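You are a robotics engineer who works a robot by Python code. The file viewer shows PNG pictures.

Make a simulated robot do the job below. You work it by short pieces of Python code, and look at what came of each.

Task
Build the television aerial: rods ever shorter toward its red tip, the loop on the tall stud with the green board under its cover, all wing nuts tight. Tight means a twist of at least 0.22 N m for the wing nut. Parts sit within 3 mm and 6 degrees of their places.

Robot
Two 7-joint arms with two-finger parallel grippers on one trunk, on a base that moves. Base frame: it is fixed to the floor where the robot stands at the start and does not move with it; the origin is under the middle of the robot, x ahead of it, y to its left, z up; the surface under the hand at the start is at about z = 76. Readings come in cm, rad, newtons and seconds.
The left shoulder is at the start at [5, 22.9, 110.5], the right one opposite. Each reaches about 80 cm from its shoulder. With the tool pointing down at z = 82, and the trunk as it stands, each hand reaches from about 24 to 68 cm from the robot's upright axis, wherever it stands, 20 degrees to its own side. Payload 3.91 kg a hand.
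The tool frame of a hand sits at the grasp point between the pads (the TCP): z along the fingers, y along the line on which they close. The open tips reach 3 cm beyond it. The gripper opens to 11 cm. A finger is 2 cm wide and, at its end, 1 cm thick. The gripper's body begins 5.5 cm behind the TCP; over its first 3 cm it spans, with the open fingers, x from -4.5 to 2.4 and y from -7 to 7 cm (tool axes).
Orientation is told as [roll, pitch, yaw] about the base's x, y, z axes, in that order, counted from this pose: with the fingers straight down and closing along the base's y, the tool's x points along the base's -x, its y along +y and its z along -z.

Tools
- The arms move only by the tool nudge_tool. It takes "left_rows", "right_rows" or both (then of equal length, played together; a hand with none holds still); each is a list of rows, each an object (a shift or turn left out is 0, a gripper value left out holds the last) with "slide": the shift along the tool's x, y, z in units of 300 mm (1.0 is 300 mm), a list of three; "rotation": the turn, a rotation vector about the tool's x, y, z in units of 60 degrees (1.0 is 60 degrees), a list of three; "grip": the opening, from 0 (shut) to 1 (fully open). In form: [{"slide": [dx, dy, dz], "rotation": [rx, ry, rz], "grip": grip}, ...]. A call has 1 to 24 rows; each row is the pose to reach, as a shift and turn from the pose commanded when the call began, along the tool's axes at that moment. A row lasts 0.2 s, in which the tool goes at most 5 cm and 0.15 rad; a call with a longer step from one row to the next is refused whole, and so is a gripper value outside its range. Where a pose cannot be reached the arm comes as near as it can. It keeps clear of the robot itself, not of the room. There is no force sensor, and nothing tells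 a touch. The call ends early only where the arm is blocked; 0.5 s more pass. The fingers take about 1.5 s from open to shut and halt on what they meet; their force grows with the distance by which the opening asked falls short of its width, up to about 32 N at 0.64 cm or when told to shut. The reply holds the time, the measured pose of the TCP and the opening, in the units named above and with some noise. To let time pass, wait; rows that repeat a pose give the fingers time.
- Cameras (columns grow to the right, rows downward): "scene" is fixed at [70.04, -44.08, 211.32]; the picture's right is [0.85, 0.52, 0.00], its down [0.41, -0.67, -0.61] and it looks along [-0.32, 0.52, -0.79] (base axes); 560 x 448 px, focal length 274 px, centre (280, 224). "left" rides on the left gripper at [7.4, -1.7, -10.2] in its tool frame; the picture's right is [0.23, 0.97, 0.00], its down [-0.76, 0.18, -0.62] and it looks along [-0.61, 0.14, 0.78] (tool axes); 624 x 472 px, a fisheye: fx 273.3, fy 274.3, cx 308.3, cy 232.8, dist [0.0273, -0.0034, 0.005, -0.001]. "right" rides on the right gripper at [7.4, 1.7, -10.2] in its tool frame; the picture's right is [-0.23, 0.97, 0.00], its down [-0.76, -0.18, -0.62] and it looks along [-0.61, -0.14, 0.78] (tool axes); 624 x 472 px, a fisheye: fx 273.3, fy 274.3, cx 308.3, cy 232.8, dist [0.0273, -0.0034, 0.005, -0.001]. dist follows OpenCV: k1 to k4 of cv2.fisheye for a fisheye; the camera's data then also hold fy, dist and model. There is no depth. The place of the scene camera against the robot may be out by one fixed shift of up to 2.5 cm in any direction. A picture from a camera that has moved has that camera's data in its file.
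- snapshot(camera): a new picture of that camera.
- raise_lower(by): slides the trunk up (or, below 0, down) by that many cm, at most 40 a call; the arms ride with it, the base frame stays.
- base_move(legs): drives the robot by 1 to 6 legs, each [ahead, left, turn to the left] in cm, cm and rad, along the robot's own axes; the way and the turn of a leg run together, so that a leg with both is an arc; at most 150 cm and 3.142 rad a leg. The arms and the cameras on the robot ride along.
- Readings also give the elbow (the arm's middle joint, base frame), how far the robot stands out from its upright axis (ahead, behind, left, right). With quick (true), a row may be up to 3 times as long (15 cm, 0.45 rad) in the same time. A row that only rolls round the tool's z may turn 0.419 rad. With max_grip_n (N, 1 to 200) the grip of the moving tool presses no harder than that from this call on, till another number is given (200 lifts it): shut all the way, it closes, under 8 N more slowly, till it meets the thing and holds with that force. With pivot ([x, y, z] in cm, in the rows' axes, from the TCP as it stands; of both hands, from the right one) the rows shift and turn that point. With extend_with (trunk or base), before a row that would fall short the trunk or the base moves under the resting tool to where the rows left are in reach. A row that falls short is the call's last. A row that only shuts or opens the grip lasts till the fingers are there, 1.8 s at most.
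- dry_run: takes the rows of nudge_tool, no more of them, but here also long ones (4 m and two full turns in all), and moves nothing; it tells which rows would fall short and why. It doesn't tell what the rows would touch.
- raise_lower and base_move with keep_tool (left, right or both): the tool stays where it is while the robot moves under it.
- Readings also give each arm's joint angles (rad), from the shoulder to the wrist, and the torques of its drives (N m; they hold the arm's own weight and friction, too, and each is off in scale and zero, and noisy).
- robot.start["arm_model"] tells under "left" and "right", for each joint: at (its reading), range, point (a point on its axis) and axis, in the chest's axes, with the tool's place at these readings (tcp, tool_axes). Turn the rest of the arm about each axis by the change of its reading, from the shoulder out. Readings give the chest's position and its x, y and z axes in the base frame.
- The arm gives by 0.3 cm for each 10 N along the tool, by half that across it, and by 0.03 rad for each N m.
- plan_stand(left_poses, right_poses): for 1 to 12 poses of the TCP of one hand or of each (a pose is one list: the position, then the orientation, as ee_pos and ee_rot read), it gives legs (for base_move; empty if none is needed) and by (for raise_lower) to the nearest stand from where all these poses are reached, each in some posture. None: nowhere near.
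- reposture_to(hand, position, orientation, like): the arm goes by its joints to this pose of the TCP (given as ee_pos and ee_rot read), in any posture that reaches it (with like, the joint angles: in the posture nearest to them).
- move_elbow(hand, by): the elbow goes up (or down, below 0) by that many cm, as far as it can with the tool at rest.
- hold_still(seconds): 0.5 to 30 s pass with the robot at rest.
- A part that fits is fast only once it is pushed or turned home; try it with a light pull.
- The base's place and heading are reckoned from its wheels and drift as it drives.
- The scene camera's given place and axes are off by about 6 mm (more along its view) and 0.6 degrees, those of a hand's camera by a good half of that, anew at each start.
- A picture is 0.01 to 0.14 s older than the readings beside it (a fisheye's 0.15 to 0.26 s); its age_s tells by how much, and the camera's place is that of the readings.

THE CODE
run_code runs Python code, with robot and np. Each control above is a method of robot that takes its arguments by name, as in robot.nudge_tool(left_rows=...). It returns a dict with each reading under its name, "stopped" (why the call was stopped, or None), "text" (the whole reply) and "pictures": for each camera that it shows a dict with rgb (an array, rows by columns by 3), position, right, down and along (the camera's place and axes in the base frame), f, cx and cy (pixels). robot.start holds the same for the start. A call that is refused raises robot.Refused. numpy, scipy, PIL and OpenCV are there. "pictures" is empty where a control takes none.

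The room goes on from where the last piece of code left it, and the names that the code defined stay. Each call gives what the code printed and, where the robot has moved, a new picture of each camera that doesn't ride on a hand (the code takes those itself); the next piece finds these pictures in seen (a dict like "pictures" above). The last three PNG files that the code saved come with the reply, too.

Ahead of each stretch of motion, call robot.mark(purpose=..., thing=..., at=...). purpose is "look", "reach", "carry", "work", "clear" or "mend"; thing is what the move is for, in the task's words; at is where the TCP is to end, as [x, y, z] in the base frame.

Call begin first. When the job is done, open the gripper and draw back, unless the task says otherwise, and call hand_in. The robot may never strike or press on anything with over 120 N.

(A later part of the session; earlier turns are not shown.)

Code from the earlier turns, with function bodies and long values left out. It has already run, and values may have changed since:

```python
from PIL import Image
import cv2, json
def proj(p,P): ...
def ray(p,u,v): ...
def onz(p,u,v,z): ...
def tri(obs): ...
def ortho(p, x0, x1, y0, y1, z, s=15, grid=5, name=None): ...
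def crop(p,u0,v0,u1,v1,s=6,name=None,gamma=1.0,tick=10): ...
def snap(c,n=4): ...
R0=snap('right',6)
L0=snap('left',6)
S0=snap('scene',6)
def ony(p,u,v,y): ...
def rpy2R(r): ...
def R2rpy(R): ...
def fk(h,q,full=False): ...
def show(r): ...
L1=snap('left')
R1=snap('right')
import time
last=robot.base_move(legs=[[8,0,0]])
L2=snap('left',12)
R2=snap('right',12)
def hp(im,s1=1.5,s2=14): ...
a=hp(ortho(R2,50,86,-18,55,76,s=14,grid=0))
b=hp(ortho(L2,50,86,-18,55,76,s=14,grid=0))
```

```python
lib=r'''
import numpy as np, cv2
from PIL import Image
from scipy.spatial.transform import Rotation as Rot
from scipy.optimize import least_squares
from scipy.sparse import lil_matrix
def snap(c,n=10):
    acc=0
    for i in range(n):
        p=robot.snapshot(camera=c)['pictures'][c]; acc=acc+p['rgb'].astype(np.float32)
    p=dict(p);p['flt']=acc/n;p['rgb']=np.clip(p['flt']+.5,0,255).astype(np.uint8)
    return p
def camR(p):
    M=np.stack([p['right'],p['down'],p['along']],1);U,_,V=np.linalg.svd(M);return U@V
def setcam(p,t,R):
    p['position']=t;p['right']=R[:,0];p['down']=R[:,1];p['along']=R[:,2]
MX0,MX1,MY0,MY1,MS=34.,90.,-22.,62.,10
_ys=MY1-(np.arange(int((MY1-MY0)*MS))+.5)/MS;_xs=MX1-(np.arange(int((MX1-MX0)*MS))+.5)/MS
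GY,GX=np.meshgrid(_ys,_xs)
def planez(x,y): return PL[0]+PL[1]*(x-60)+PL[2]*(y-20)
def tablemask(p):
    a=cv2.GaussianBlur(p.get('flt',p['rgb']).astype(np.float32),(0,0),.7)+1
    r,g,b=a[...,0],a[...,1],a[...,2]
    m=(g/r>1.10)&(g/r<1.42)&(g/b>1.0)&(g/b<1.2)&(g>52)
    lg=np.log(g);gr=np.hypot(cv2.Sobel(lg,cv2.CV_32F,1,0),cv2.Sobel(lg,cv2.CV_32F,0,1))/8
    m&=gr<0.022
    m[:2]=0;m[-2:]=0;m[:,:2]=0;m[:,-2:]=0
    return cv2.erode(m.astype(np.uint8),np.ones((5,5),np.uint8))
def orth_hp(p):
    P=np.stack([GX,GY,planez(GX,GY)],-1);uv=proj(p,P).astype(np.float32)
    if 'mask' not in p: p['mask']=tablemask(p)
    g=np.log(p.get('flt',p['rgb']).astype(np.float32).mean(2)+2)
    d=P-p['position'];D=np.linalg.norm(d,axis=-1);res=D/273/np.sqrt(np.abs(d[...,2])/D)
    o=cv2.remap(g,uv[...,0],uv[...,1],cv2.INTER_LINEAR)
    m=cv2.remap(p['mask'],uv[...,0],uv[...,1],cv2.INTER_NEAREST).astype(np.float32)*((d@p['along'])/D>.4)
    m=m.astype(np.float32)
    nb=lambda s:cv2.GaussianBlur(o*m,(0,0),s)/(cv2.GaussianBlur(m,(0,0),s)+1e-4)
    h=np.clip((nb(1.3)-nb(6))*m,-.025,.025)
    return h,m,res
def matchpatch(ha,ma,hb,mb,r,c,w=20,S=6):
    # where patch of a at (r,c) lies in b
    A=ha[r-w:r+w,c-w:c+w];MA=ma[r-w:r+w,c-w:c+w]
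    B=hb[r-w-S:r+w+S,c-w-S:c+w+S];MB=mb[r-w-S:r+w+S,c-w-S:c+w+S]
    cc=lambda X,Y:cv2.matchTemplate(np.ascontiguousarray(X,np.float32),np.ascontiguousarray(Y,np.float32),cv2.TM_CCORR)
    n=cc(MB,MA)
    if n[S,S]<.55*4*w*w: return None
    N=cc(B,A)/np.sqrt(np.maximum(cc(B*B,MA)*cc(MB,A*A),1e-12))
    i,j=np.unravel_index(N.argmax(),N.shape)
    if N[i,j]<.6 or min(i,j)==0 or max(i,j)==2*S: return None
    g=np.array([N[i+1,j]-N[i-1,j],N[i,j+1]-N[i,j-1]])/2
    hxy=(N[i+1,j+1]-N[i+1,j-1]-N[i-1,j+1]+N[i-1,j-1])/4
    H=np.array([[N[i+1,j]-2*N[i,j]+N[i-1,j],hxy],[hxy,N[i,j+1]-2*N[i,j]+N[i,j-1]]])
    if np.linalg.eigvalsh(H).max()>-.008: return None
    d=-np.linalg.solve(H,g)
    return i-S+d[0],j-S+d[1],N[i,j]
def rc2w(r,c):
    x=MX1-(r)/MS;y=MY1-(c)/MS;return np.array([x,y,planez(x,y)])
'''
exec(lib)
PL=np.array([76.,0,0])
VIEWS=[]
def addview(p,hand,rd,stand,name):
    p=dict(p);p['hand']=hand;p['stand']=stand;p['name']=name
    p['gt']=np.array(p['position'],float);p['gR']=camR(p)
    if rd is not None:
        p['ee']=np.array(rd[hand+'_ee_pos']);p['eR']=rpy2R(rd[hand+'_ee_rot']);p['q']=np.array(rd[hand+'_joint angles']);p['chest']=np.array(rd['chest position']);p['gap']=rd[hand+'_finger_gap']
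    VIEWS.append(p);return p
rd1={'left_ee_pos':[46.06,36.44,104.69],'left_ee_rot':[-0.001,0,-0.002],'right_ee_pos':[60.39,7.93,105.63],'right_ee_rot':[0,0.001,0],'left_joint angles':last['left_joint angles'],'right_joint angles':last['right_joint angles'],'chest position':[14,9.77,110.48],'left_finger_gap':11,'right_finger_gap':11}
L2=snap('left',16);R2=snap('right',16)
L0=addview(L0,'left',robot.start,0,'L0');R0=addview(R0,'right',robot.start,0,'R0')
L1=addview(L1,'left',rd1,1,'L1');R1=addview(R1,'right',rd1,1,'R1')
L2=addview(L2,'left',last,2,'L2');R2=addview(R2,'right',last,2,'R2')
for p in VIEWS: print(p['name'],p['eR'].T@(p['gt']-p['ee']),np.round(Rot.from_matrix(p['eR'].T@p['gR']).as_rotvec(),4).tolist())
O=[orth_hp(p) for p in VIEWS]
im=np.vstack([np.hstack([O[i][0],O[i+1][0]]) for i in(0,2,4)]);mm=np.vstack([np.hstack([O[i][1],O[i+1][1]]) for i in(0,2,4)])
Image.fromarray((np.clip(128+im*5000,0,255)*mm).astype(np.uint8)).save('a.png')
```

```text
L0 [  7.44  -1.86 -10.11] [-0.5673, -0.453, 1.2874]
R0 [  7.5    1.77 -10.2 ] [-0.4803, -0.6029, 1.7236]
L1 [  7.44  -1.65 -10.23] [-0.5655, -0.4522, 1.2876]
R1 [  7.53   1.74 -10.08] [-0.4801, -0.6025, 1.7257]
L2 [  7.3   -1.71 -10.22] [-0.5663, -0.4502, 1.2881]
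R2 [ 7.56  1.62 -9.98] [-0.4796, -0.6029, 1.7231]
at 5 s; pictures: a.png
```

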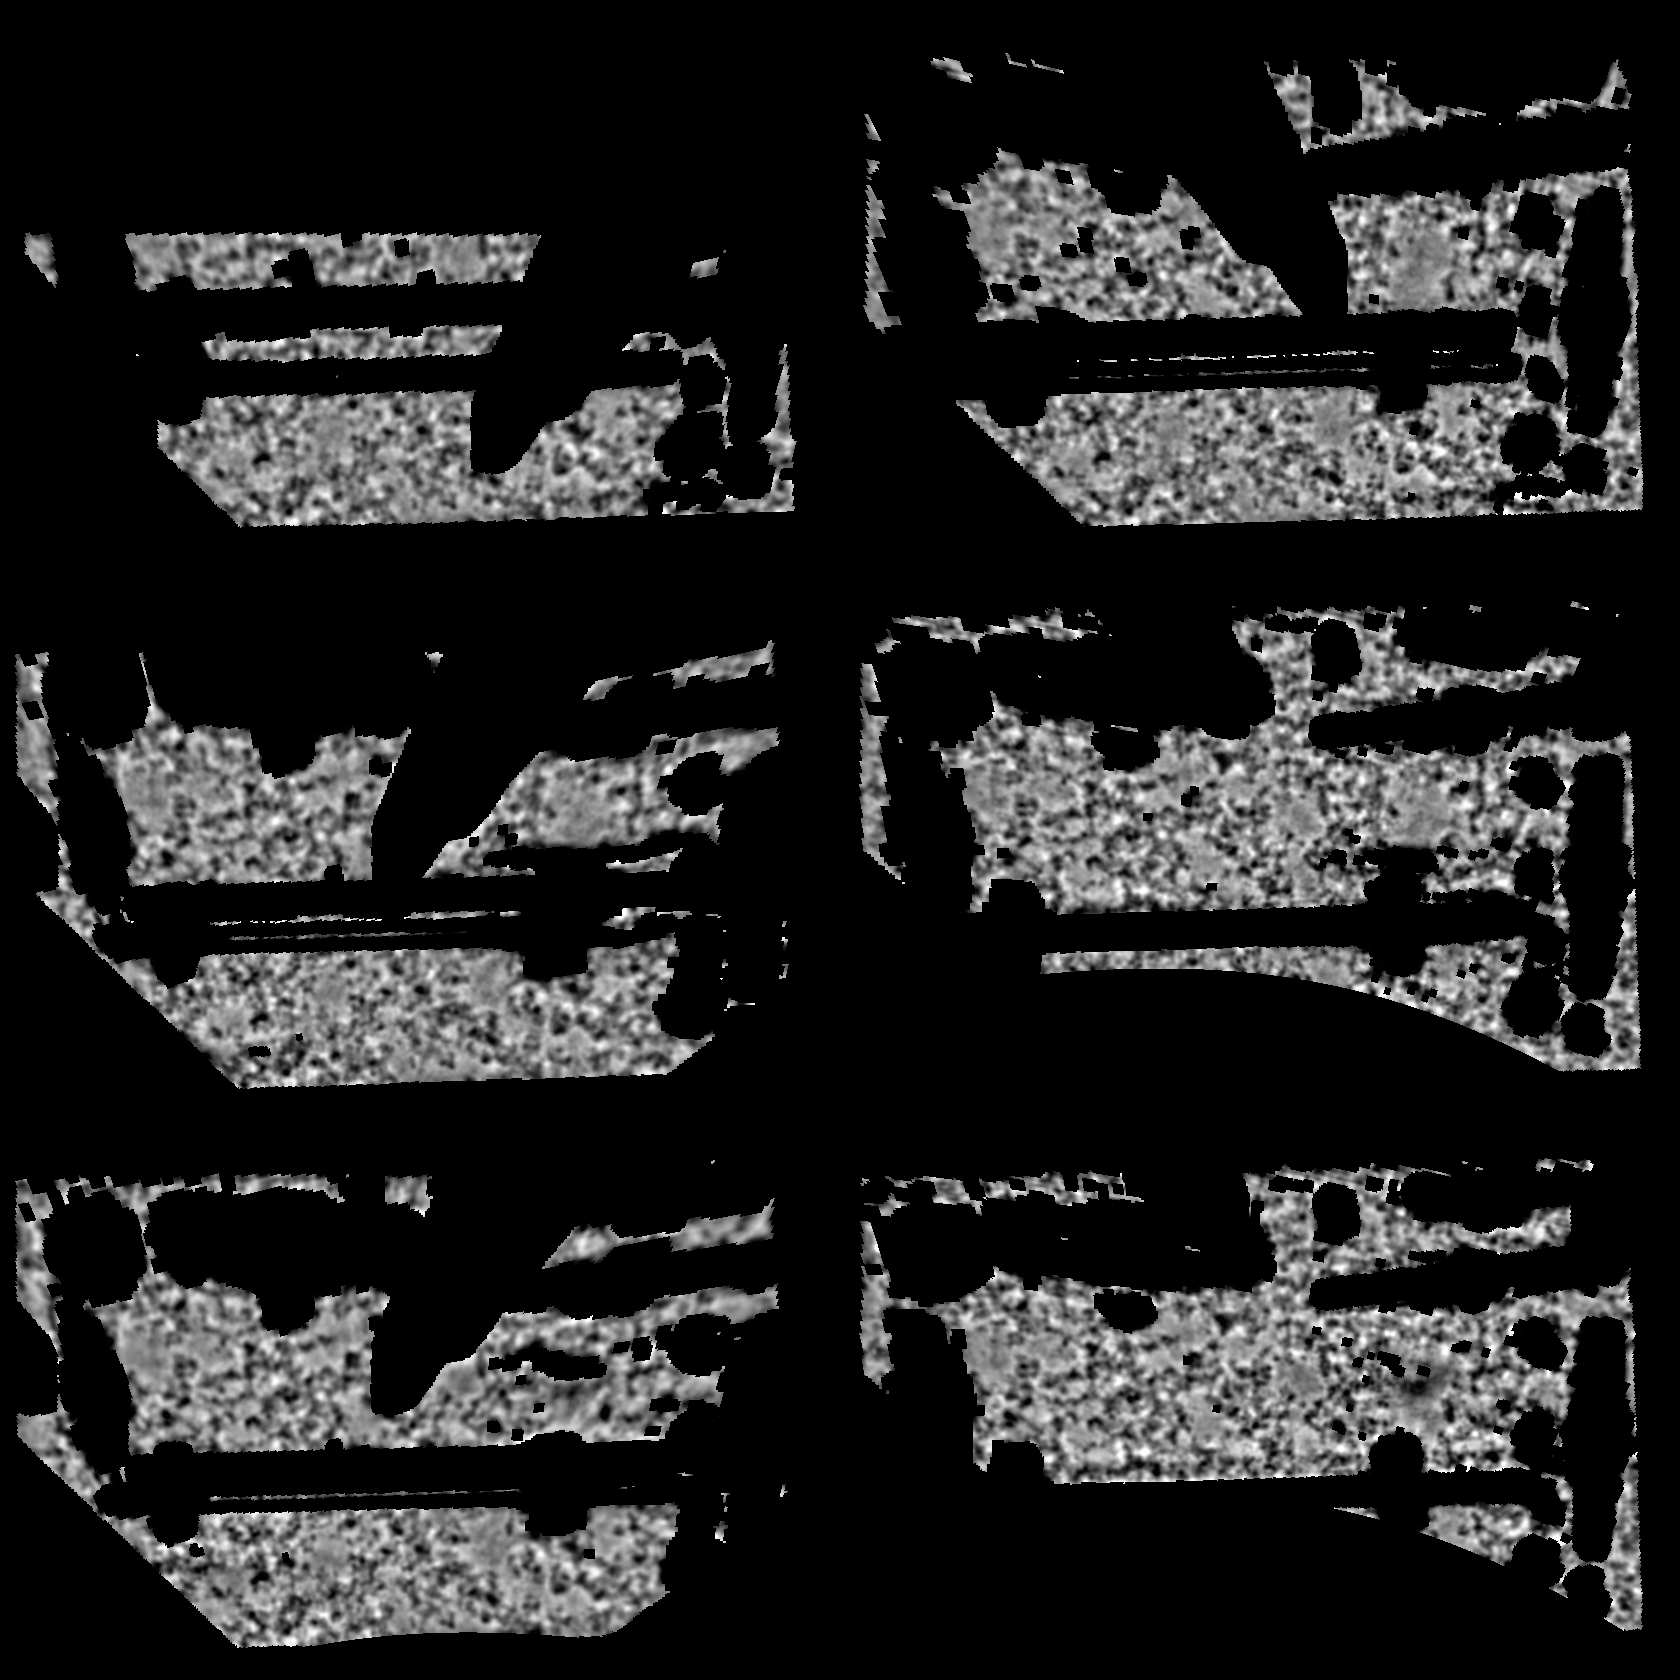

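```python
lib2=r'''
def rv(v): return Rot.from_rotvec(v).as_matrix()
def lg(R): return Rot.from_matrix(R).as_rotvec()
def Rz(a): return rv([0,0,a])
def nominal():
    for h in('left','right'):
        vs=[p for p in VIEWS if p['hand']==h]
        NOM[h]=(np.mean([p['eR'].T@(p['gt']-p['ee']) for p in vs],0),Rot.from_matrix([p['eR'].T@p['gR'] for p in vs]).mean().as_matrix())
def measpose(p):
    t,R=NOM[p['hand']];R2=p['gR']@R.T;Rm=Rot.from_matrix([R2,p['eR']]).mean([.4,.6]).as_matrix()
    return (p['gt']-Rm@t+p['ee'])/2,Rm
def stand2w(s,t,R):
    d=STAND.get(s,np.zeros(3));Q=Rz(d[2]);c=np.array([50,20,0.])
    return Q@(t-c)+c+[d[0],d[1],0],Q@R
def mount(h):
    t,R=NOM[h];d=MNT[h];return t+d[:3],rv(d[3:])@R
def apply_view(p):
    t,R=stand2w(p['stand'],*p['meas']);d=p.setdefault('d',np.zeros(6))
    t=t+d[:3];R=rv(d[3:])@R;p['T']=t;p['TR']=R
    mt,mR=mount(p['hand']);setcam(p,t+R@mt,R@mR)
def maketracks(views,step=25,maxres=.22):
    O=[orth_hp(p) for p in views];H,W=O[0][0].shape;obs=[];k=0
    II=[cv2.boxFilter(o[1],-1,(40,40)) for o in O]
    for r in range(28,H-28,step):
        for c in range(28,W-28,step):
            cand=[i for i in range(len(views)) if II[i][r,c]>.6 and O[i][2][r,c]<maxres]
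            if len(cand)<2: continue
            ref=min(cand,key=lambda i:max(O[i][2][r,c],.07)/II[i][r,c]**2)
            tr=[(ref,r,c)]
            for i in cand:
                if i==ref: continue
                m=matchpatch(O[ref][0],O[ref][1],O[i][0],O[i][1],r,c)
                if m: tr.append((i,r+m[0],c+m[1]))
            if len(tr)<2: continue
            for i,rr,cc in tr:
                p=views[i];d=rc2w(rr,cc)-p['position'];d=camR(p).T@d
                obs.append((k,i,*(d/np.linalg.norm(d)),O[i][2][r,c]))
            k+=1
    return np.array(obs)
def BA(views,obs,fixed_stand=2,verbose=True):
    n=len(views);st=sorted({p['stand'] for p in views}-{fixed_stand})
    k=obs[:,0].astype(int);vi=obs[:,1].astype(int);dc=obs[:,2:5];sg=np.hypot(.012,obs[:,5]*.2);K=k.max()+1
    mT=np.array([p['meas'][0] for p in views]);mRr=np.array([p['meas'][1] for p in views])
    isl=np.array([p['hand']=='left' for p in views]);si=np.array([st.index(p['stand'])+1 if p['stand'] in st else 0 for p in views])
    x0=np.concatenate([MNT['left'],MNT['right'],PL,*[STAND.get(s,np.zeros(3)) for s in st],*[p.get('d',np.zeros(6)) for p in views]])
    rw=np.ones(len(k));c0=np.array([50,20,0.]);D0=[None]
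    def f(x,raw=False):
        S=np.vstack([np.zeros(3),x[15:15+3*len(st)].reshape(-1,3)])[si];d=x[15+3*len(st):].reshape(n,6)
        Q=Rot.from_rotvec(np.c_[np.zeros((n,2)),S[:,2]]).as_matrix()
        t=np.einsum('nij,nj->ni',Q,mT-c0)+c0+np.c_[S[:,:2],np.zeros(n)]+d[:,:3];R=Rot.from_rotvec(d[:,3:]).as_matrix()@Q@mRr
        mt=np.where(isl[:,None],NOM['left'][0]+x[:3],NOM['right'][0]+x[6:9]);mR=np.where(isl[:,None,None],rv(x[3:6])@NOM['left'][1],rv(x[9:12])@NOM['right'][1])
        ct=(t+np.einsum('nij,nj->ni',R,mt))[vi];dw=np.einsum('nij,nj->ni',(R@mR)[vi],dc)
        nn=np.array([-x[13],-x[14],1]);s=(x[12]-60*x[13]-20*x[14]-ct@nn)/(dw@nn);P=(ct+dw*s[:,None])[:,:2]
        if D0[0] is None: D0[0]=s.copy()
        w=rw/sg**2;M=np.stack([np.bincount(k,w*P[:,j],K)/np.bincount(k,w,K) for j in(0,1)],1)
        e=(P-M[k])/sg[:,None]*(D0[0]/s)[:,None]
        if raw: return e
        pm=np.array([.3,.3,.3,.006,.006,.006]*2)
        return np.concatenate([(e*np.sqrt(rw)[:,None]).ravel()*.6,x[:12]/pm,x[13:15]/.0007,(x[15:15+3*len(st)].reshape(-1,3)/[.3,.3,.008]).ravel(),(d/[.05,.05,.05,.0007,.0007,.0007]).ravel()])
    x=x0.copy()
    for it in range(5):
        if it:
            e=np.linalg.norm(f(x,True),axis=1);rw[:]=1/(1+(e/2)**2)
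        r0=f(x);J=np.stack([(f(x+1e-5*np.eye(len(x))[j])-r0)/1e-5 for j in range(len(x))],1)
        Hs=J.T@J;x=x-np.linalg.solve(Hs,J.T@r0)
    sd=np.sqrt(np.diag(np.linalg.inv(Hs)))
    MNT['left']=x[:6];MNT['right']=x[6:12];PL[:]=x[12:15]
    for j,s in enumerate(st): STAND[s]=x[15+3*j:18+3*j]
    d=x[15+3*len(st):].reshape(n,6)
    for p,dd in zip(views,d): p['d']=dd.copy()
    for p in VIEWS: apply_view(p)
    if verbose:
        e=np.linalg.norm(f(x,True),axis=1)
        print('obs',len(k),'median err',np.median(e).round(2),'plane',np.round(PL,4).tolist(),'sd',sd[12].round(3),'d rms',np.round(d.std(0),4).tolist())
        print('L',np.round(x[:6],4).tolist(),np.round(sd[:6],4).tolist());print('R',np.round(x[6:12],4).tolist(),np.round(sd[6:12],4).tolist());print({s:np.round(STAND[s],4).tolist() for s in st})
def fullBA(views=None,it=2,step=25):
    views=views or VIEWS
    nominal()
    for p in VIEWS: p['meas']=measpose(p);apply_view(p)
    for i in range(it):
        obs=maketracks(views,step);BA(views,obs,verbose=(i==it-1))
    return obs
'''
exec(lib2)
NOM={};STAND={};MNT={'left':np.zeros(6),'right':np.zeros(6)}
t0=time.time();obs=fullBA();print(time.time()-t0,np.bincount(obs[:,1].astype(int)))
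```

```text
obs 744 median err 0.34 plane [75.7393, 0.0001, 0.0001] sd 0.47 d rms [0.0137, 0.0099, 0.0225, 0.0001, 0.0001, 0.0001]
L [-0.0357, -0.0584, -0.0546, 0.0014, -0.0003, -0.0015] [0.233, 0.2517, 0.2163, 0.0018, 0.0018, 0.004]
R [0.0343, 0.0593, 0.0557, 0.0021, -0.0031, 0.0011] [0.233, 0.2519, 0.2163, 0.0016, 0.0017, 0.004]
{0: [-0.1053, 0.0042, -0.0002], 1: [-0.0696, -0.0359, -0.0]}
4.189865350723267 [ 76 112 130 143 145 138]
at 5 s; pictures: none, as the robot has not moved
```

```python
def toolcam(p):
    q=dict(p);t,R=mount(p['hand']);setcam(q,t,R);return q
def draw(im,p,pts,u0,v0,s,col=(255,0,0),closed=False,r=2,line=False):
    uv=(proj(p,np.array(pts,float))-[u0,v0]+.5)*s
    if line:
        cv2.polylines(im,[np.round(uv*16).astype(np.int32)],closed,col,1,cv2.LINE_AA,4)
    else:
        for a in uv.reshape(-1,2): cv2.circle(im,(int(round(a[0])),int(round(a[1]))),r,col,-1)
    return im
out=[]
for p,boxes in((R2,[(165,190,245,310),(400,150,480,270)]),(L2,[(145,145,225,265),(390,190,470,310)])):
    q=toolcam(p);row=[]
    for b,sy in zip(boxes,(-1,1)):
        im=crop(p,*b,s=7,gamma=.55)
        draw(im,q,[[x,sy*y,z] for x in(-1,1) for y in(5.5,) for z in(3,2,1,0,-1)],b[0],b[1],7)
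        draw(im,q,[[x,sy*6.5,3] for x in(-1,1)],b[0],b[1],7,col=(0,255,0))
        row.append(im)
    out.append(np.hstack(row))
Image.fromarray(out[0]).save('a.png');Image.fromarray(out[1]).save('b.png')
```

```text
at 5 s; pictures: a.png, b.png
```

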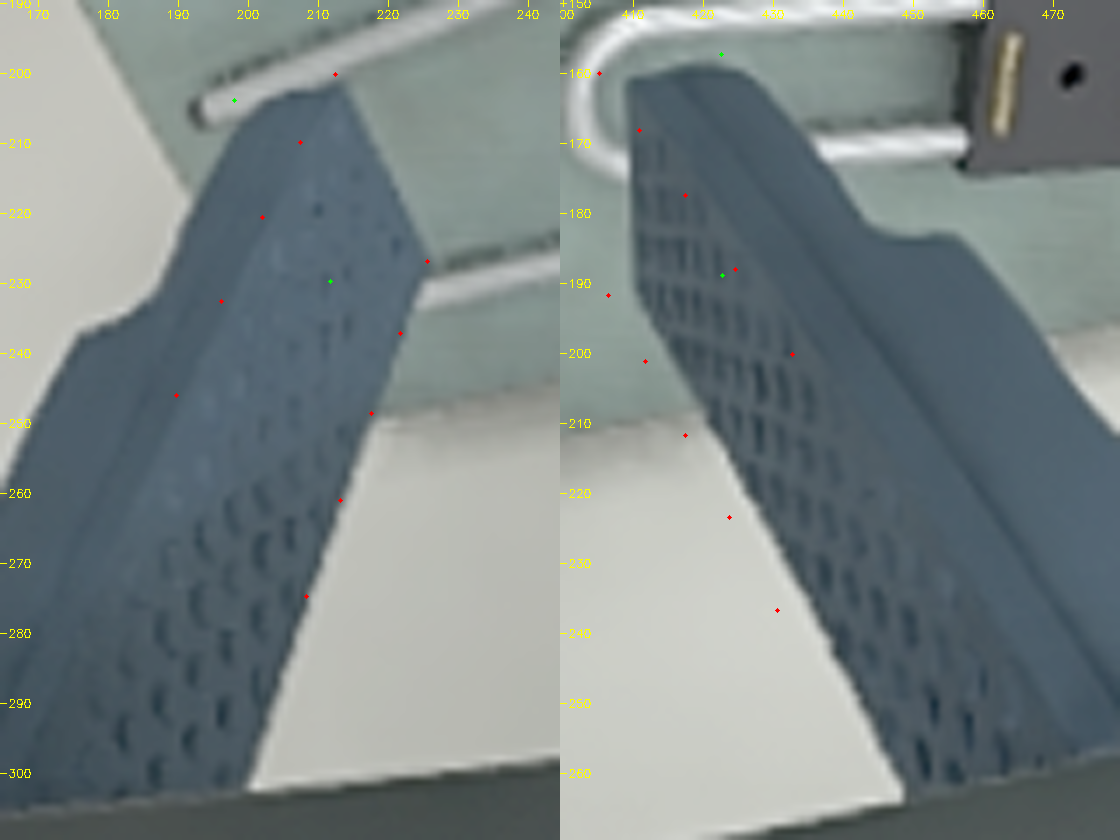

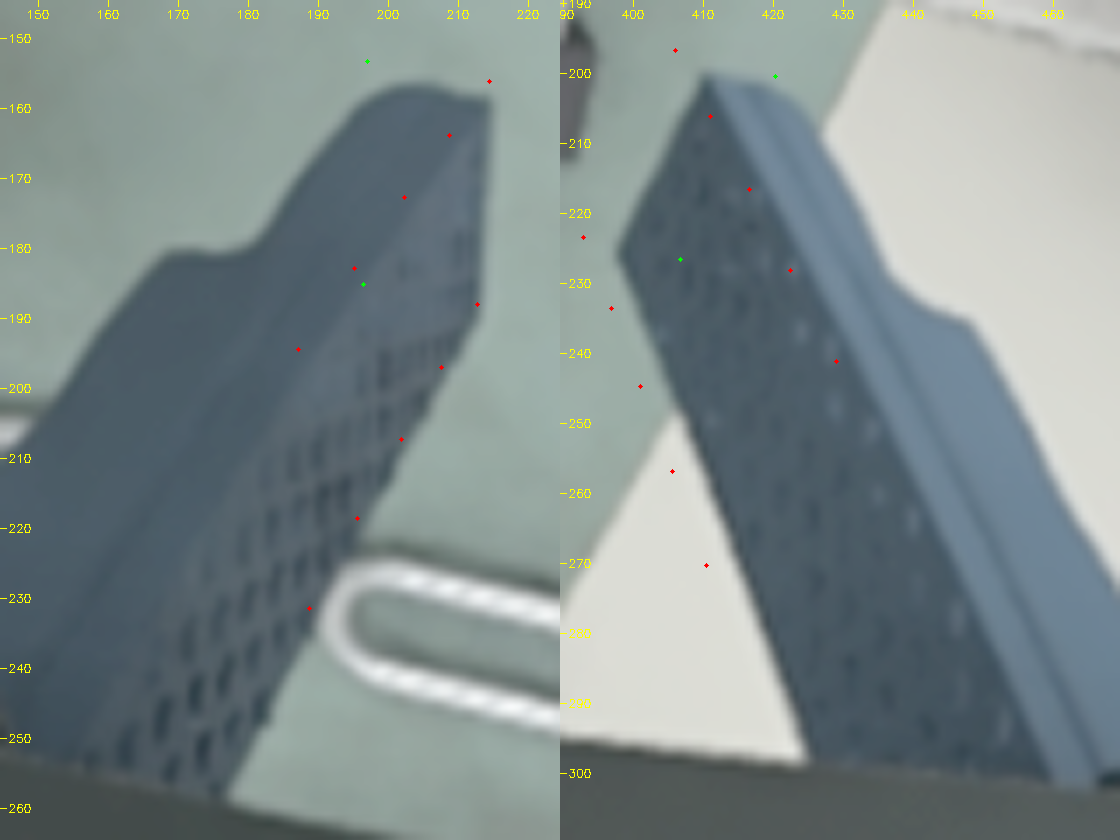

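```python
lib3=r'''
def patch(p,P,half=3,s=40,ang=0,key='flt',interp=cv2.INTER_CUBIC):
    n=int(2*half*s);a=half-(np.arange(n)+.5)/s
    Y,X=np.meshgrid(a,a);c,sn=np.cos(ang),np.sin(ang)
    W=np.stack([P[0]+c*X-sn*Y,P[1]+sn*X+c*Y,np.full_like(X,P[2])],-1)
    uv=proj(p,W).astype(np.float32)
    return cv2.remap(p.get(key,p['rgb']).astype(np.float32),uv[...,0],uv[...,1],interp),W
def mview(P,views,half=3,s=40,ang=0,gamma=.6,name=None,tick=1,circ=None,cross=True):
    out=[]
    for p in views:
        im,_=patch(p,P,half,s,ang);im=(np.clip(im/255,0,1)**gamma*255).astype(np.uint8);n=len(im);ov=im.copy()
        for t in np.arange(-np.floor(half/tick)*tick,half,tick):
            c=int(round((half+t)*s-.5))
            if cross or abs(t)>1e-6:
                col=(255,0,0) if abs(t)<1e-6 else (255,255,0)
                cv2.line(ov,(c,0),(c,n),col,1);cv2.line(ov,(0,c),(n,c),col,1)
        im=cv2.addWeighted(ov,.3,im,.7,0)
        for r in (circ or []): cv2.circle(im,(int((n/2-.5)*16),)*2,int(r*s*16),(0,255,255),1,cv2.LINE_AA,4)
        cv2.putText(im,p.get('name',''),(3,13),0,.45,(255,255,255),1);out.append(im)
    im=np.hstack(out)
    if name: Image.fromarray(im).save(name)
    return im
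def spot(p,P,r=.33,sign=-1,search=.5):
    P=np.array(P,float);s=40
    im,W=patch(p,P,search+1.2,s);g=np.log(np.maximum(im.mean(2),0)+8)*sign
    k=int(r*1.6*s)+1;yy,xx=np.mgrid[-k:k+1,-k:k+1];rr=np.hypot(xx,yy)/s
    a=np.clip((r-rr)*s/3+.5,0,1);b=np.clip((r*1.55-rr)*s/3+.5,0,1)-a
    N=cv2.filter2D(g,-1,(a/a.sum()-b/b.sum()).astype(np.float32))
    N2=np.where(np.linalg.norm(W-P,axis=-1)<search,N,-9);i,j=np.unravel_index(N2.argmax(),N.shape)
    di=(N[i+1,j]-N[i-1,j])/2/(2*N[i,j]-N[i+1,j]-N[i-1,j]);dj=(N[i,j+1]-N[i,j-1])/2/(2*N[i,j]-N[i,j+1]-N[i,j-1])
    return W[i,j]-np.array([np.clip(di,-1,1),np.clip(dj,-1,1),0])/s,N[i,j]
def trispot(P,views,r=.33,sign=-1,search=.5,it=2):
    for _ in range(it):
        A=np.zeros((3,3));b=np.zeros(3);Q=[]
        for p in views:
            q,sc=spot(p,P,r,sign,search);d=q-p['position'];D=np.linalg.norm(d);d/=D;M=(np.eye(3)-np.outer(d,d))/D**2;A+=M;b+=M@p['position'];Q.append(q)
        P0=P;P=np.linalg.solve(A,b)
    return P,[np.round(onz(p,*proj(p,q),P[2])-P,2)[:2].tolist() for p,q in zip(views,Q)]
'''
exec(lib3)
for p,cs in((R2,[(213.8,201.3),(225.8,227.3),(408.8,160.6),(410,191)]),(L2,[(215,158.7),(213,189.8),(410,200.2),(397.5,226.2)])):
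    print([onz(toolcam(p),*c,3) for c in cs])
PT={}
for n,P,vs in[('A',[74,-.9,77.6],[R0,R1,R2,L1,L2]),('B',[58.05,-13.5,77.6],[R0,R1,R2,L0]),('C',[82.5,-4.2,77.6],[R0,R1,R2,L2]),('D',[62.5,52.5,77.6],[R0,R1,R2,L0,L1,L2]),('loop',[77.4,32.9,77.6],[R0,R1,R2,L1,L2]),('cover',[76.4,51.4,77.9],[R0,R1,R2,L1,L2]),
  ('N1',[43.05,-12.5,76.5],[R0,R1,R2,L0]),('N2',[58.3,-7.5,76.5],[R0,R1,R2]),('N3',[67.2,-7.8,76.5],[R0,R1,R2,L2]),('N4',[70.8,32.9,76.5],[R0,R1,R2,L1,L2]),('N5',[51.9,49.2,76.5],[R0,L1,L2])]:
    PT[n],e=trispot(np.array(P),vs,r=.25 if n[0]=='N' else .33,search=.4);print(n,PT[n],e)
Image.fromarray(np.vstack([mview(PT['loop'],[R1,R2,L2],4,45,ang=-.06),mview(PT['cover'],[R1,R2,L2],4,45,ang=.33),mview([80.8,12.4,75.9],[R0,R1,R2],4,45,ang=.15)])).save('a.png')
```

```text
[array([ 0.9 , -5.45,  3.  ]), array([-1.05, -5.5 ,  3.  ]), array([0.93, 5.71, 3.  ]), array([-1.  ,  5.72,  3.  ])]
[array([ 0.85, -5.45,  3.  ]), array([-1.12, -5.48,  3.  ]), array([0.84, 5.85, 3.  ]), array([-1.13,  5.89,  3.  ])]
A [74.22 -0.92 77.57] [[0.02, 0.03], [-0.02, -0.01], [-0.0, -0.03], [0.02, 0.02], [-0.01, 0.03]]
B [ 58.07 -13.56  77.64] [[-0.0, -0.01], [0.01, -0.01], [-0.02, 0.01], [0.01, 0.02]]
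C [82.74 -4.29 77.62] [[0.0, 0.03], [0.02, -0.0], [-0.03, -0.04], [0.02, 0.05]]
D [62.68 52.62 77.61] [[-0.04, 0.02], [-0.02, -0.02], [0.01, -0.03], [0.06, 0.01], [-0.04, 0.01], [0.03, 0.01]]
loop [77.56 32.86 77.64] [[-0.05, 0.03], [0.02, -0.01], [-0.01, -0.02], [0.06, -0.01], [-0.03, 0.02]]
cover [76.87 51.94 77.38] [[0.03, 0.04], [-0.01, -0.01], [0.01, 0.01], [-0.02, 0.01], [-0.0, -0.02]]
N1 [ 43.02 -12.57  76.51] [[-0.01, 0.0], [-0.01, -0.02], [0.01, 0.01], [0.01, -0.0]]
N2 [58.44 -7.58 76.45] [[0.0, -0.0], [0.01, -0.01], [-0.01, 0.01]]
N3 [67.42 -7.98 76.54] [[-0.03, 0.04], [0.03, -0.01], [-0.02, -0.05], [0.03, 0.05]]
N4 [71.05 33.06 76.5 ] [[0.01, 0.01], [-0.0, -0.01], [0.01, 0.02], [-0.01, -0.0], [-0.01, -0.0]]
N5 [52.05 49.44 76.54] [[-0.03, -0.0], [-0.0, 0.0], [0.02, -0.0]]
at 5 s; pictures: a.png
```

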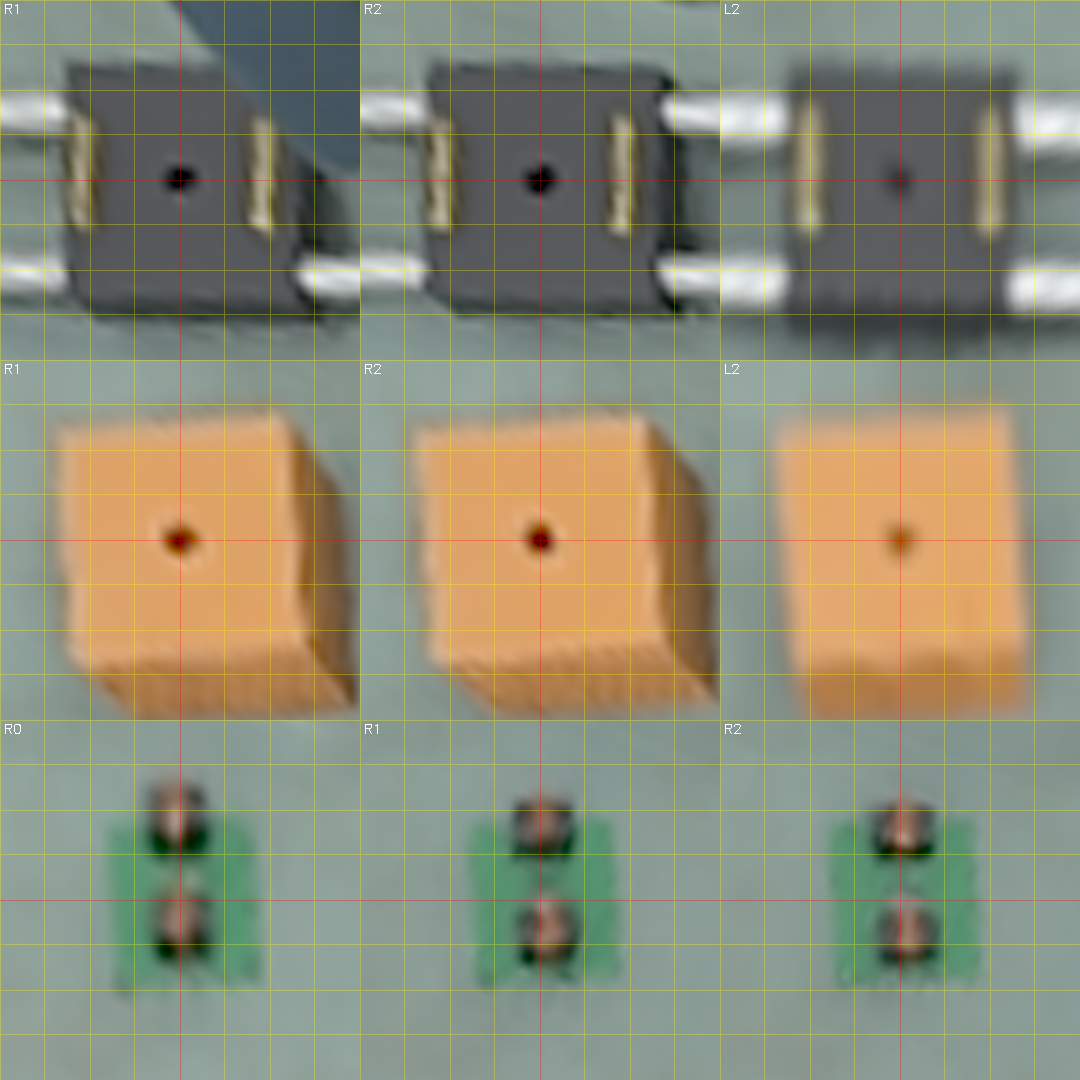

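```python
lib4=r'''
def sync(h):
    r=R2rpy(rpy2R(last[h+'_ee_rot']));old=CMD.get(h)
    if old is not None: r[2]+=2*np.pi*np.round((old[5]-r[2])/2/np.pi)
    CMD[h]=np.array([*last[h+'_ee_pos'],*r,last[h+'_finger_gap'] if old is None else old[6]])
def dense(h,wps,rnd=3.):
    W=[CMD[h].copy()]
    for w in wps:
        w=list(w)+[None]*(7-len(w));W.append(np.array([W[-1][i] if w[i] is None else w[i] for i in range(7)],float))
    P=[W[0]]
    for i in range(1,len(W)):
        a=W[i-1];b=W[i]
        if i<len(W)-1:
            c=W[i+1];l1=np.linalg.norm((b-a)[:3])+1e-6;l2=np.linalg.norm((c-b)[:3])+1e-6;r=rnd[i-1] if hasattr(rnd,'__len__') else rnd
            s=b+(a-b)*min(r/l1,.5);e=b+(c-b)*min(r/l2,.5)
            P+=list(np.linspace(P[-1],s,40)[1:]);P+=[(1-t)**2*s+2*t*(1-t)*b+t*t*e for t in np.linspace(0,1,20)[1:]]
        else: P+=list(np.linspace(P[-1],b,40)[1:])
    return np.array(P)
def plen(P,v,w,g=2.2):
    d=np.diff(P,axis=0);return np.r_[0,np.cumsum(np.maximum.reduce([np.linalg.norm(d[:,:3],axis=1)/v,np.linalg.norm(d[:,3:6],axis=1)/w,np.abs(d[:,6])/g])+1e-9)]
def sample(P,L,n,ramp=2.):
    t=(np.arange(n)+.5);sp=np.minimum(1,np.minimum(t/ramp+.1,(n-t)/ramp+.1));s=np.cumsum(sp)/sp.sum()*L[-1]
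    return np.stack([np.interp(s,L,P[:,j]) for j in range(7)],1),L[-1]/sp.sum()
def torows(h,S,c=None):
    c=CMD[h] if c is None else c;R0=rpy2R(c[3:6]);rows=[]
    for s in S:
        rows.append({'slide':(R0.T@(s[:3]-c[:3])/30).tolist(),'rotation':(lg(R0.T@rpy2R(s[3:6]))/(np.pi/3)).tolist(),'grip':float(np.clip(s[6]/11,0,1))})
    return rows
def plan(left=None,right=None,v=4.,w=.14,rnd=3.,nmin=2):
    D={h:dense(h,x,rnd) for h,x in(('left',left),('right',right)) if x}
    Ls={h:plen(P,v,w) for h,P in D.items()};n=nmin
    while max(sample(D[h],Ls[h],n)[1] for h in D)>1: n+=1
    return {h:sample(D[h],Ls[h],n)[0] for h in D}
def play(S,**kw):
    global last
    n=len(next(iter(S.values())));k=-(-n//24);m=-(-n//k)
    for a in range(0,n,m):
        last=robot.nudge_tool(**{h+'_rows':torows(h,S[h][a:a+m]) for h in S},**kw)
        for h in S: CMD[h]=S[h][a:a+m][-1].copy()
        extra=[l for l in last['text'].split('\n') if ':' not in l or l.split(':')[0] not in last or l.startswith('stop')]
        if last['stopped'] or extra:
            print('!!',last['stopped'],extra)
            if last['stopped']:
                for h in S: sync(h)
                break
    for h in S: st(h)
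    return last
def st(h):
    e=R2rpy(rpy2R(last[h+'_ee_rot']));de=lg(rpy2R(e)@rpy2R(CMD[h][3:6]).T)
    print(h,'t',last['time_s'],'pos',last[h+'_ee_pos'],'rot',last[h+'_ee_rot'],'err',np.round(last[h+'_ee_pos']-CMD[h][:3],2),np.round(de,3).tolist(),'gap',last[h+'_finger_gap'],'\n    q',last[h+'_joint angles'],'tq',last[h+'_joint torques'],'elbow',last[h+'_elbow'],'chest z',last['chest position'][2])
def dry(S):
    for h in S:
        n=len(S[h]);idx=np.unique(np.round(np.linspace(0,n-1,min(n,24))).astype(int))
        print('dry',h,n,robot.dry_run(**{h+'_rows':torows(h,S[h][idx])})['text'])
def okdry(S):
    n=len(next(iter(S.values())));idx=np.unique(np.round(np.linspace(0,n-1,min(n,24))).astype(int))
    t=robot.dry_run(**{h+'_rows':torows(h,S[h][idx]) for h in S})['text']
    if 'every row is in reach' not in t: raise RuntimeError(t)
def go(left=None,right=None,v=4.,w=.14,rnd=3.,nmin=2,check=True,**kw):
    S=plan(left,right,v,w,rnd,nmin)
    if check: okdry(S)
    return play(S,**kw)
def look(h,name,n=12):
    p=addview(snap(h,n),h,last,CURSTAND,name);p['cmd']=CMD[h].copy();p['meas']=measpose(p);apply_view(p);V[name]=p
    return p
def full(p,name,s=2,gamma=.75):
    a=(np.clip(p['rgb']/255.,0,1)**gamma*255).astype(np.uint8);Image.fromarray(cv2.resize(a,None,fx=s,fy=s,interpolation=cv2.INTER_CUBIC)).save(name)
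def save(ims,name):
    if isinstance(ims,list):
        W=max(i.shape[1] for i in ims);ims=np.vstack([np.pad(i,((0,0),(0,W-i.shape[1]),(0,0))) for i in ims])
    Image.fromarray(ims).save(name)
'''
exec(lib4)
CMD={};CURSTAND=2;V={p['name']:p for p in VIEWS}
sync('left');sync('right')
CMD['left'][:3]=L2['meas'][0];CMD['right'][:3]=R2['meas'][0]
D2R=np.pi/180
robot.mark(purpose='reach',thing='22 cm rod (right hand) and shortest rod (left hand)',at=[58.07,-13.56,85])
go(left=[[*PT['D'][:2],85,0,0,13*D2R,5.5]],right=[[*PT['B'][:2],85,0,0,-3.7*D2R,5.5]])
a=look('left','L3');b=look('right','R3')
obs=fullBA()
full(a,'a.png');full(b,'b.png')
```

```text
left t 7.7 pos [62.76, 52.41, 84.95] rot [-0.002, 0.001, 0.224] err [ 0.08 -0.21 -0.05] [-0.002, 0.001, -0.003] gap 5.47 
    q [-0.902, 2.145, 0.394, 1.62, -1.192, 1.0, -2.618] tq [10.8, 5.88, 4.8, -1.58, -0.02, -0.06, 0.06] elbow [37.48, 58.19, 119.5] chest z 110.22
right t 7.7 pos [57.96, -13.61, 85.06] rot [0.003, -0.001, -0.063] err [-0.11 -0.05  0.06] [0.003, -0.001, 0.002] gap 5.5 
    q [1.475, 1.007, -1.667, 2.032, -1.696, 1.433, -2.044] tq [13.91, 1.1, 6.83, 1.37, 0.12, -0.03, -0.04] elbow [41.14, -38.46, 107.96] chest z 110.22
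obs 852 median err 0.36 plane [76.0899, 0.0004, 0.0002] sd 0.22 d rms [0.0193, 0.0135, 0.0226, 0.0002, 0.0002, 0.0002]
L [-0.2025, -0.0794, -0.0159, 0.003, -0.0013, 0.0009] [0.1899, 0.1874, 0.2145, 0.0013, 0.0014, 0.0021]
R [0.0051, 0.1905, 0.017, 0.0027, -0.0029, 0.0025] [0.2109, 0.2061, 0.2146, 0.0011, 0.0014, 0.0022]
{0: [0.0497, 0.1091, -0.0007], 1: [-0.0162, -0.0425, -0.0001]}
at 8 s; pictures: scene, a.png, b.png
```

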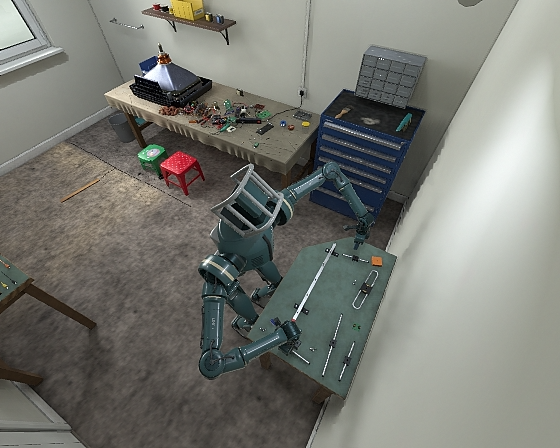

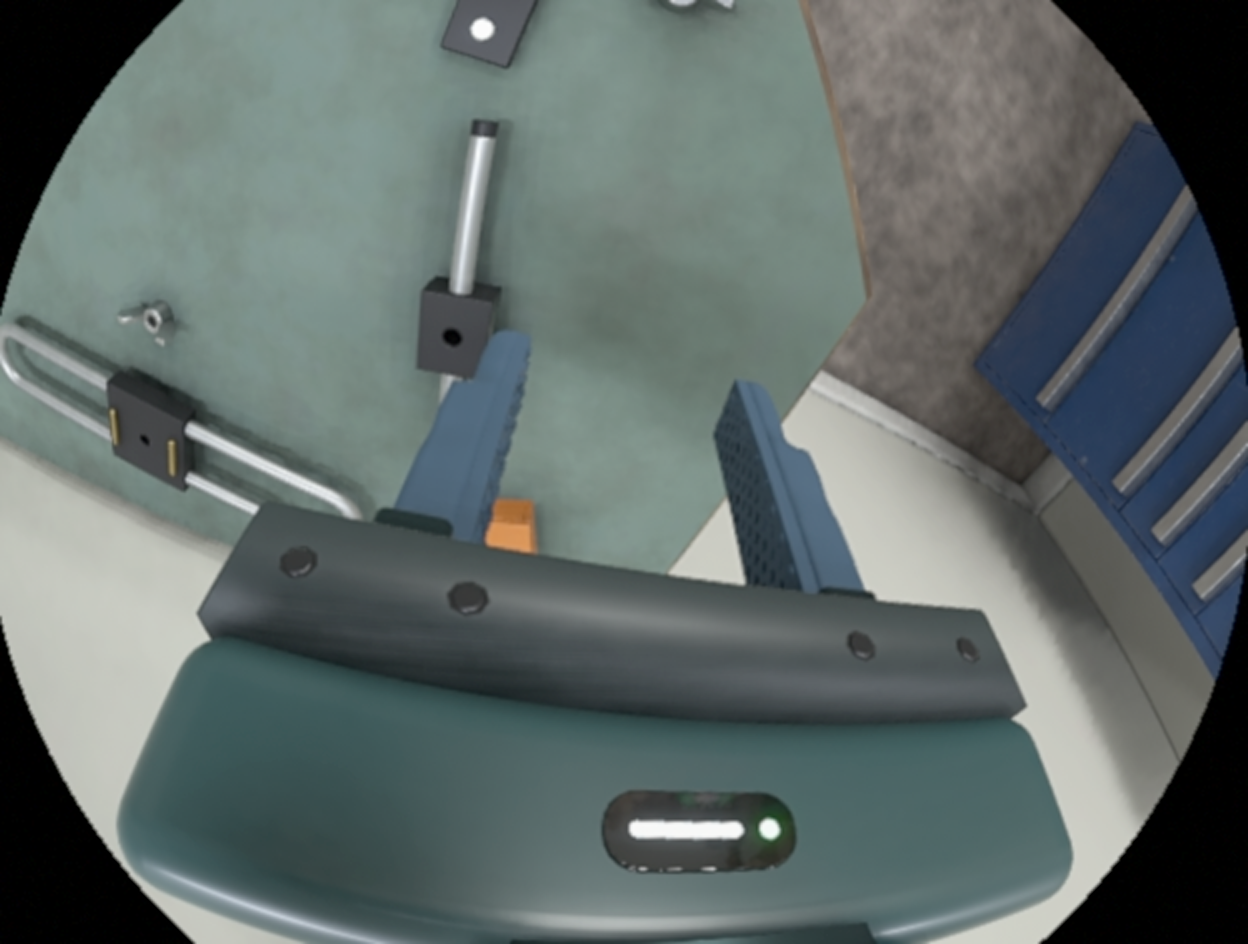

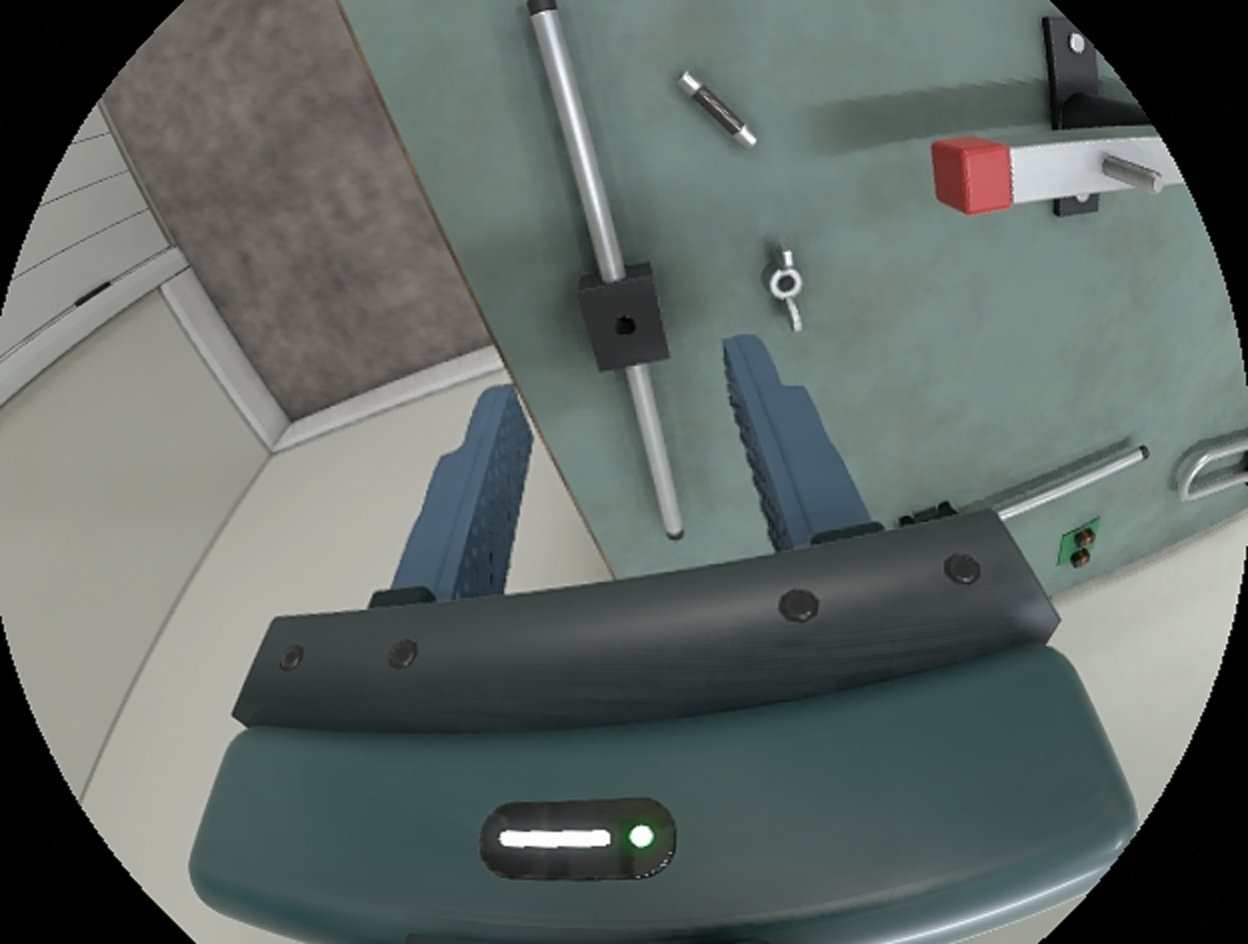

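```python
S3=snap('scene',8)
save([ortho(S0,35,88,-22,62,76,s=11),ortho(S3,35,88,-22,62,76,s=11)],'a.png')
old=dict(PT)
for n,vs in[('A',[R0,R1,R2,L1,L2]),('B',[R0,R1,R2,L0,V['R3']]),('C',[R0,R1,R2,L2]),('D',[R0,R1,R2,L0,L1,L2]),('loop',[R0,R1,R2,L1,L2,V['L3']]),('cover',[R0,R1,R2,L1,L2]),
  ('N1',[R0,R1,R2,L0]),('N2',[R0,R1,R2,V['R3']]),('N3',[R0,R1,R2,L2]),('N4',[R0,R1,R2,L1,L2,V['L3']]),('N5',[R0,L1,L2])]:
    PT[n],e=trispot(PT[n]+[0,0,.3],vs,r=.25 if n[0]=='N' else .33,search=.5);print(n,PT[n],e)
Dn=onz(V['L3'],226,168.5,PT['D'][2]);print('D now',Dn)
save(np.hstack([mview(Dn,[V['L3']],8,40,ang=0),mview(PT['B'],[V['R3']],8,40,ang=-3.7*D2R)]),'b.png')
save(np.hstack([crop(V['R3'],450,55,600,125,s=5,gamma=.7),crop(V['R3'],365,110,435,180,s=5,gamma=.7),crop(V['R3'],515,245,565,295,s=7,gamma=.7)]),'c.png')
```

```text
A [74.11 -0.77 77.94] [[0.01, 0.03], [-0.02, -0.01], [0.01, -0.02], [0.01, 0.02], [-0.01, 0.02]]
B [ 58.06 -13.25  78.02] [[-0.0, -0.02], [0.03, -0.03], [0.01, -0.01], [-0.02, 0.02], [-0.01, 0.01]]
C [82.55 -4.12 77.99] [[-0.02, 0.02], [0.02, 0.0], [-0.02, -0.03], [0.02, 0.02]]
D [62.75 52.31 77.96] [[-0.04, 0.01], [-0.02, -0.02], [0.01, -0.03], [0.06, 0.0], [-0.04, 0.01], [0.03, 0.01]]
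loop [77.48 32.72 77.98] [[-0.06, 0.02], [0.01, -0.01], [-0.01, -0.02], [0.05, -0.02], [-0.03, 0.01], [0.01, -0.0]]
cover [76.81 51.61 77.73] [[0.03, 0.02], [-0.01, -0.01], [0.01, 0.01], [-0.02, 0.01], [-0.0, -0.02]]
N1 [ 43.15 -12.29  76.85] [[-0.0, 0.01], [-0.01, -0.03], [0.01, 0.0], [-0.0, 0.01]]
N2 [58.46 -7.35 76.84] [[-0.02, -0.0], [0.01, -0.01], [-0.01, 0.01], [0.01, 0.0]]
N3 [67.36 -7.76 76.91] [[-0.04, 0.05], [0.03, -0.01], [-0.01, -0.05], [0.02, 0.03]]
N4 [71.01 32.92 76.88] [[-0.0, -0.01], [-0.0, -0.02], [0.01, 0.01], [-0.02, 0.01], [-0.02, 0.01], [0.01, -0.01]]
N5 [52.21 49.19 76.88] [[-0.03, -0.0], [-0.0, 0.0], [0.02, -0.0]]
D now [65.89 47.21 77.96]
at 8 s; pictures: a.png, b.png, c.png
```

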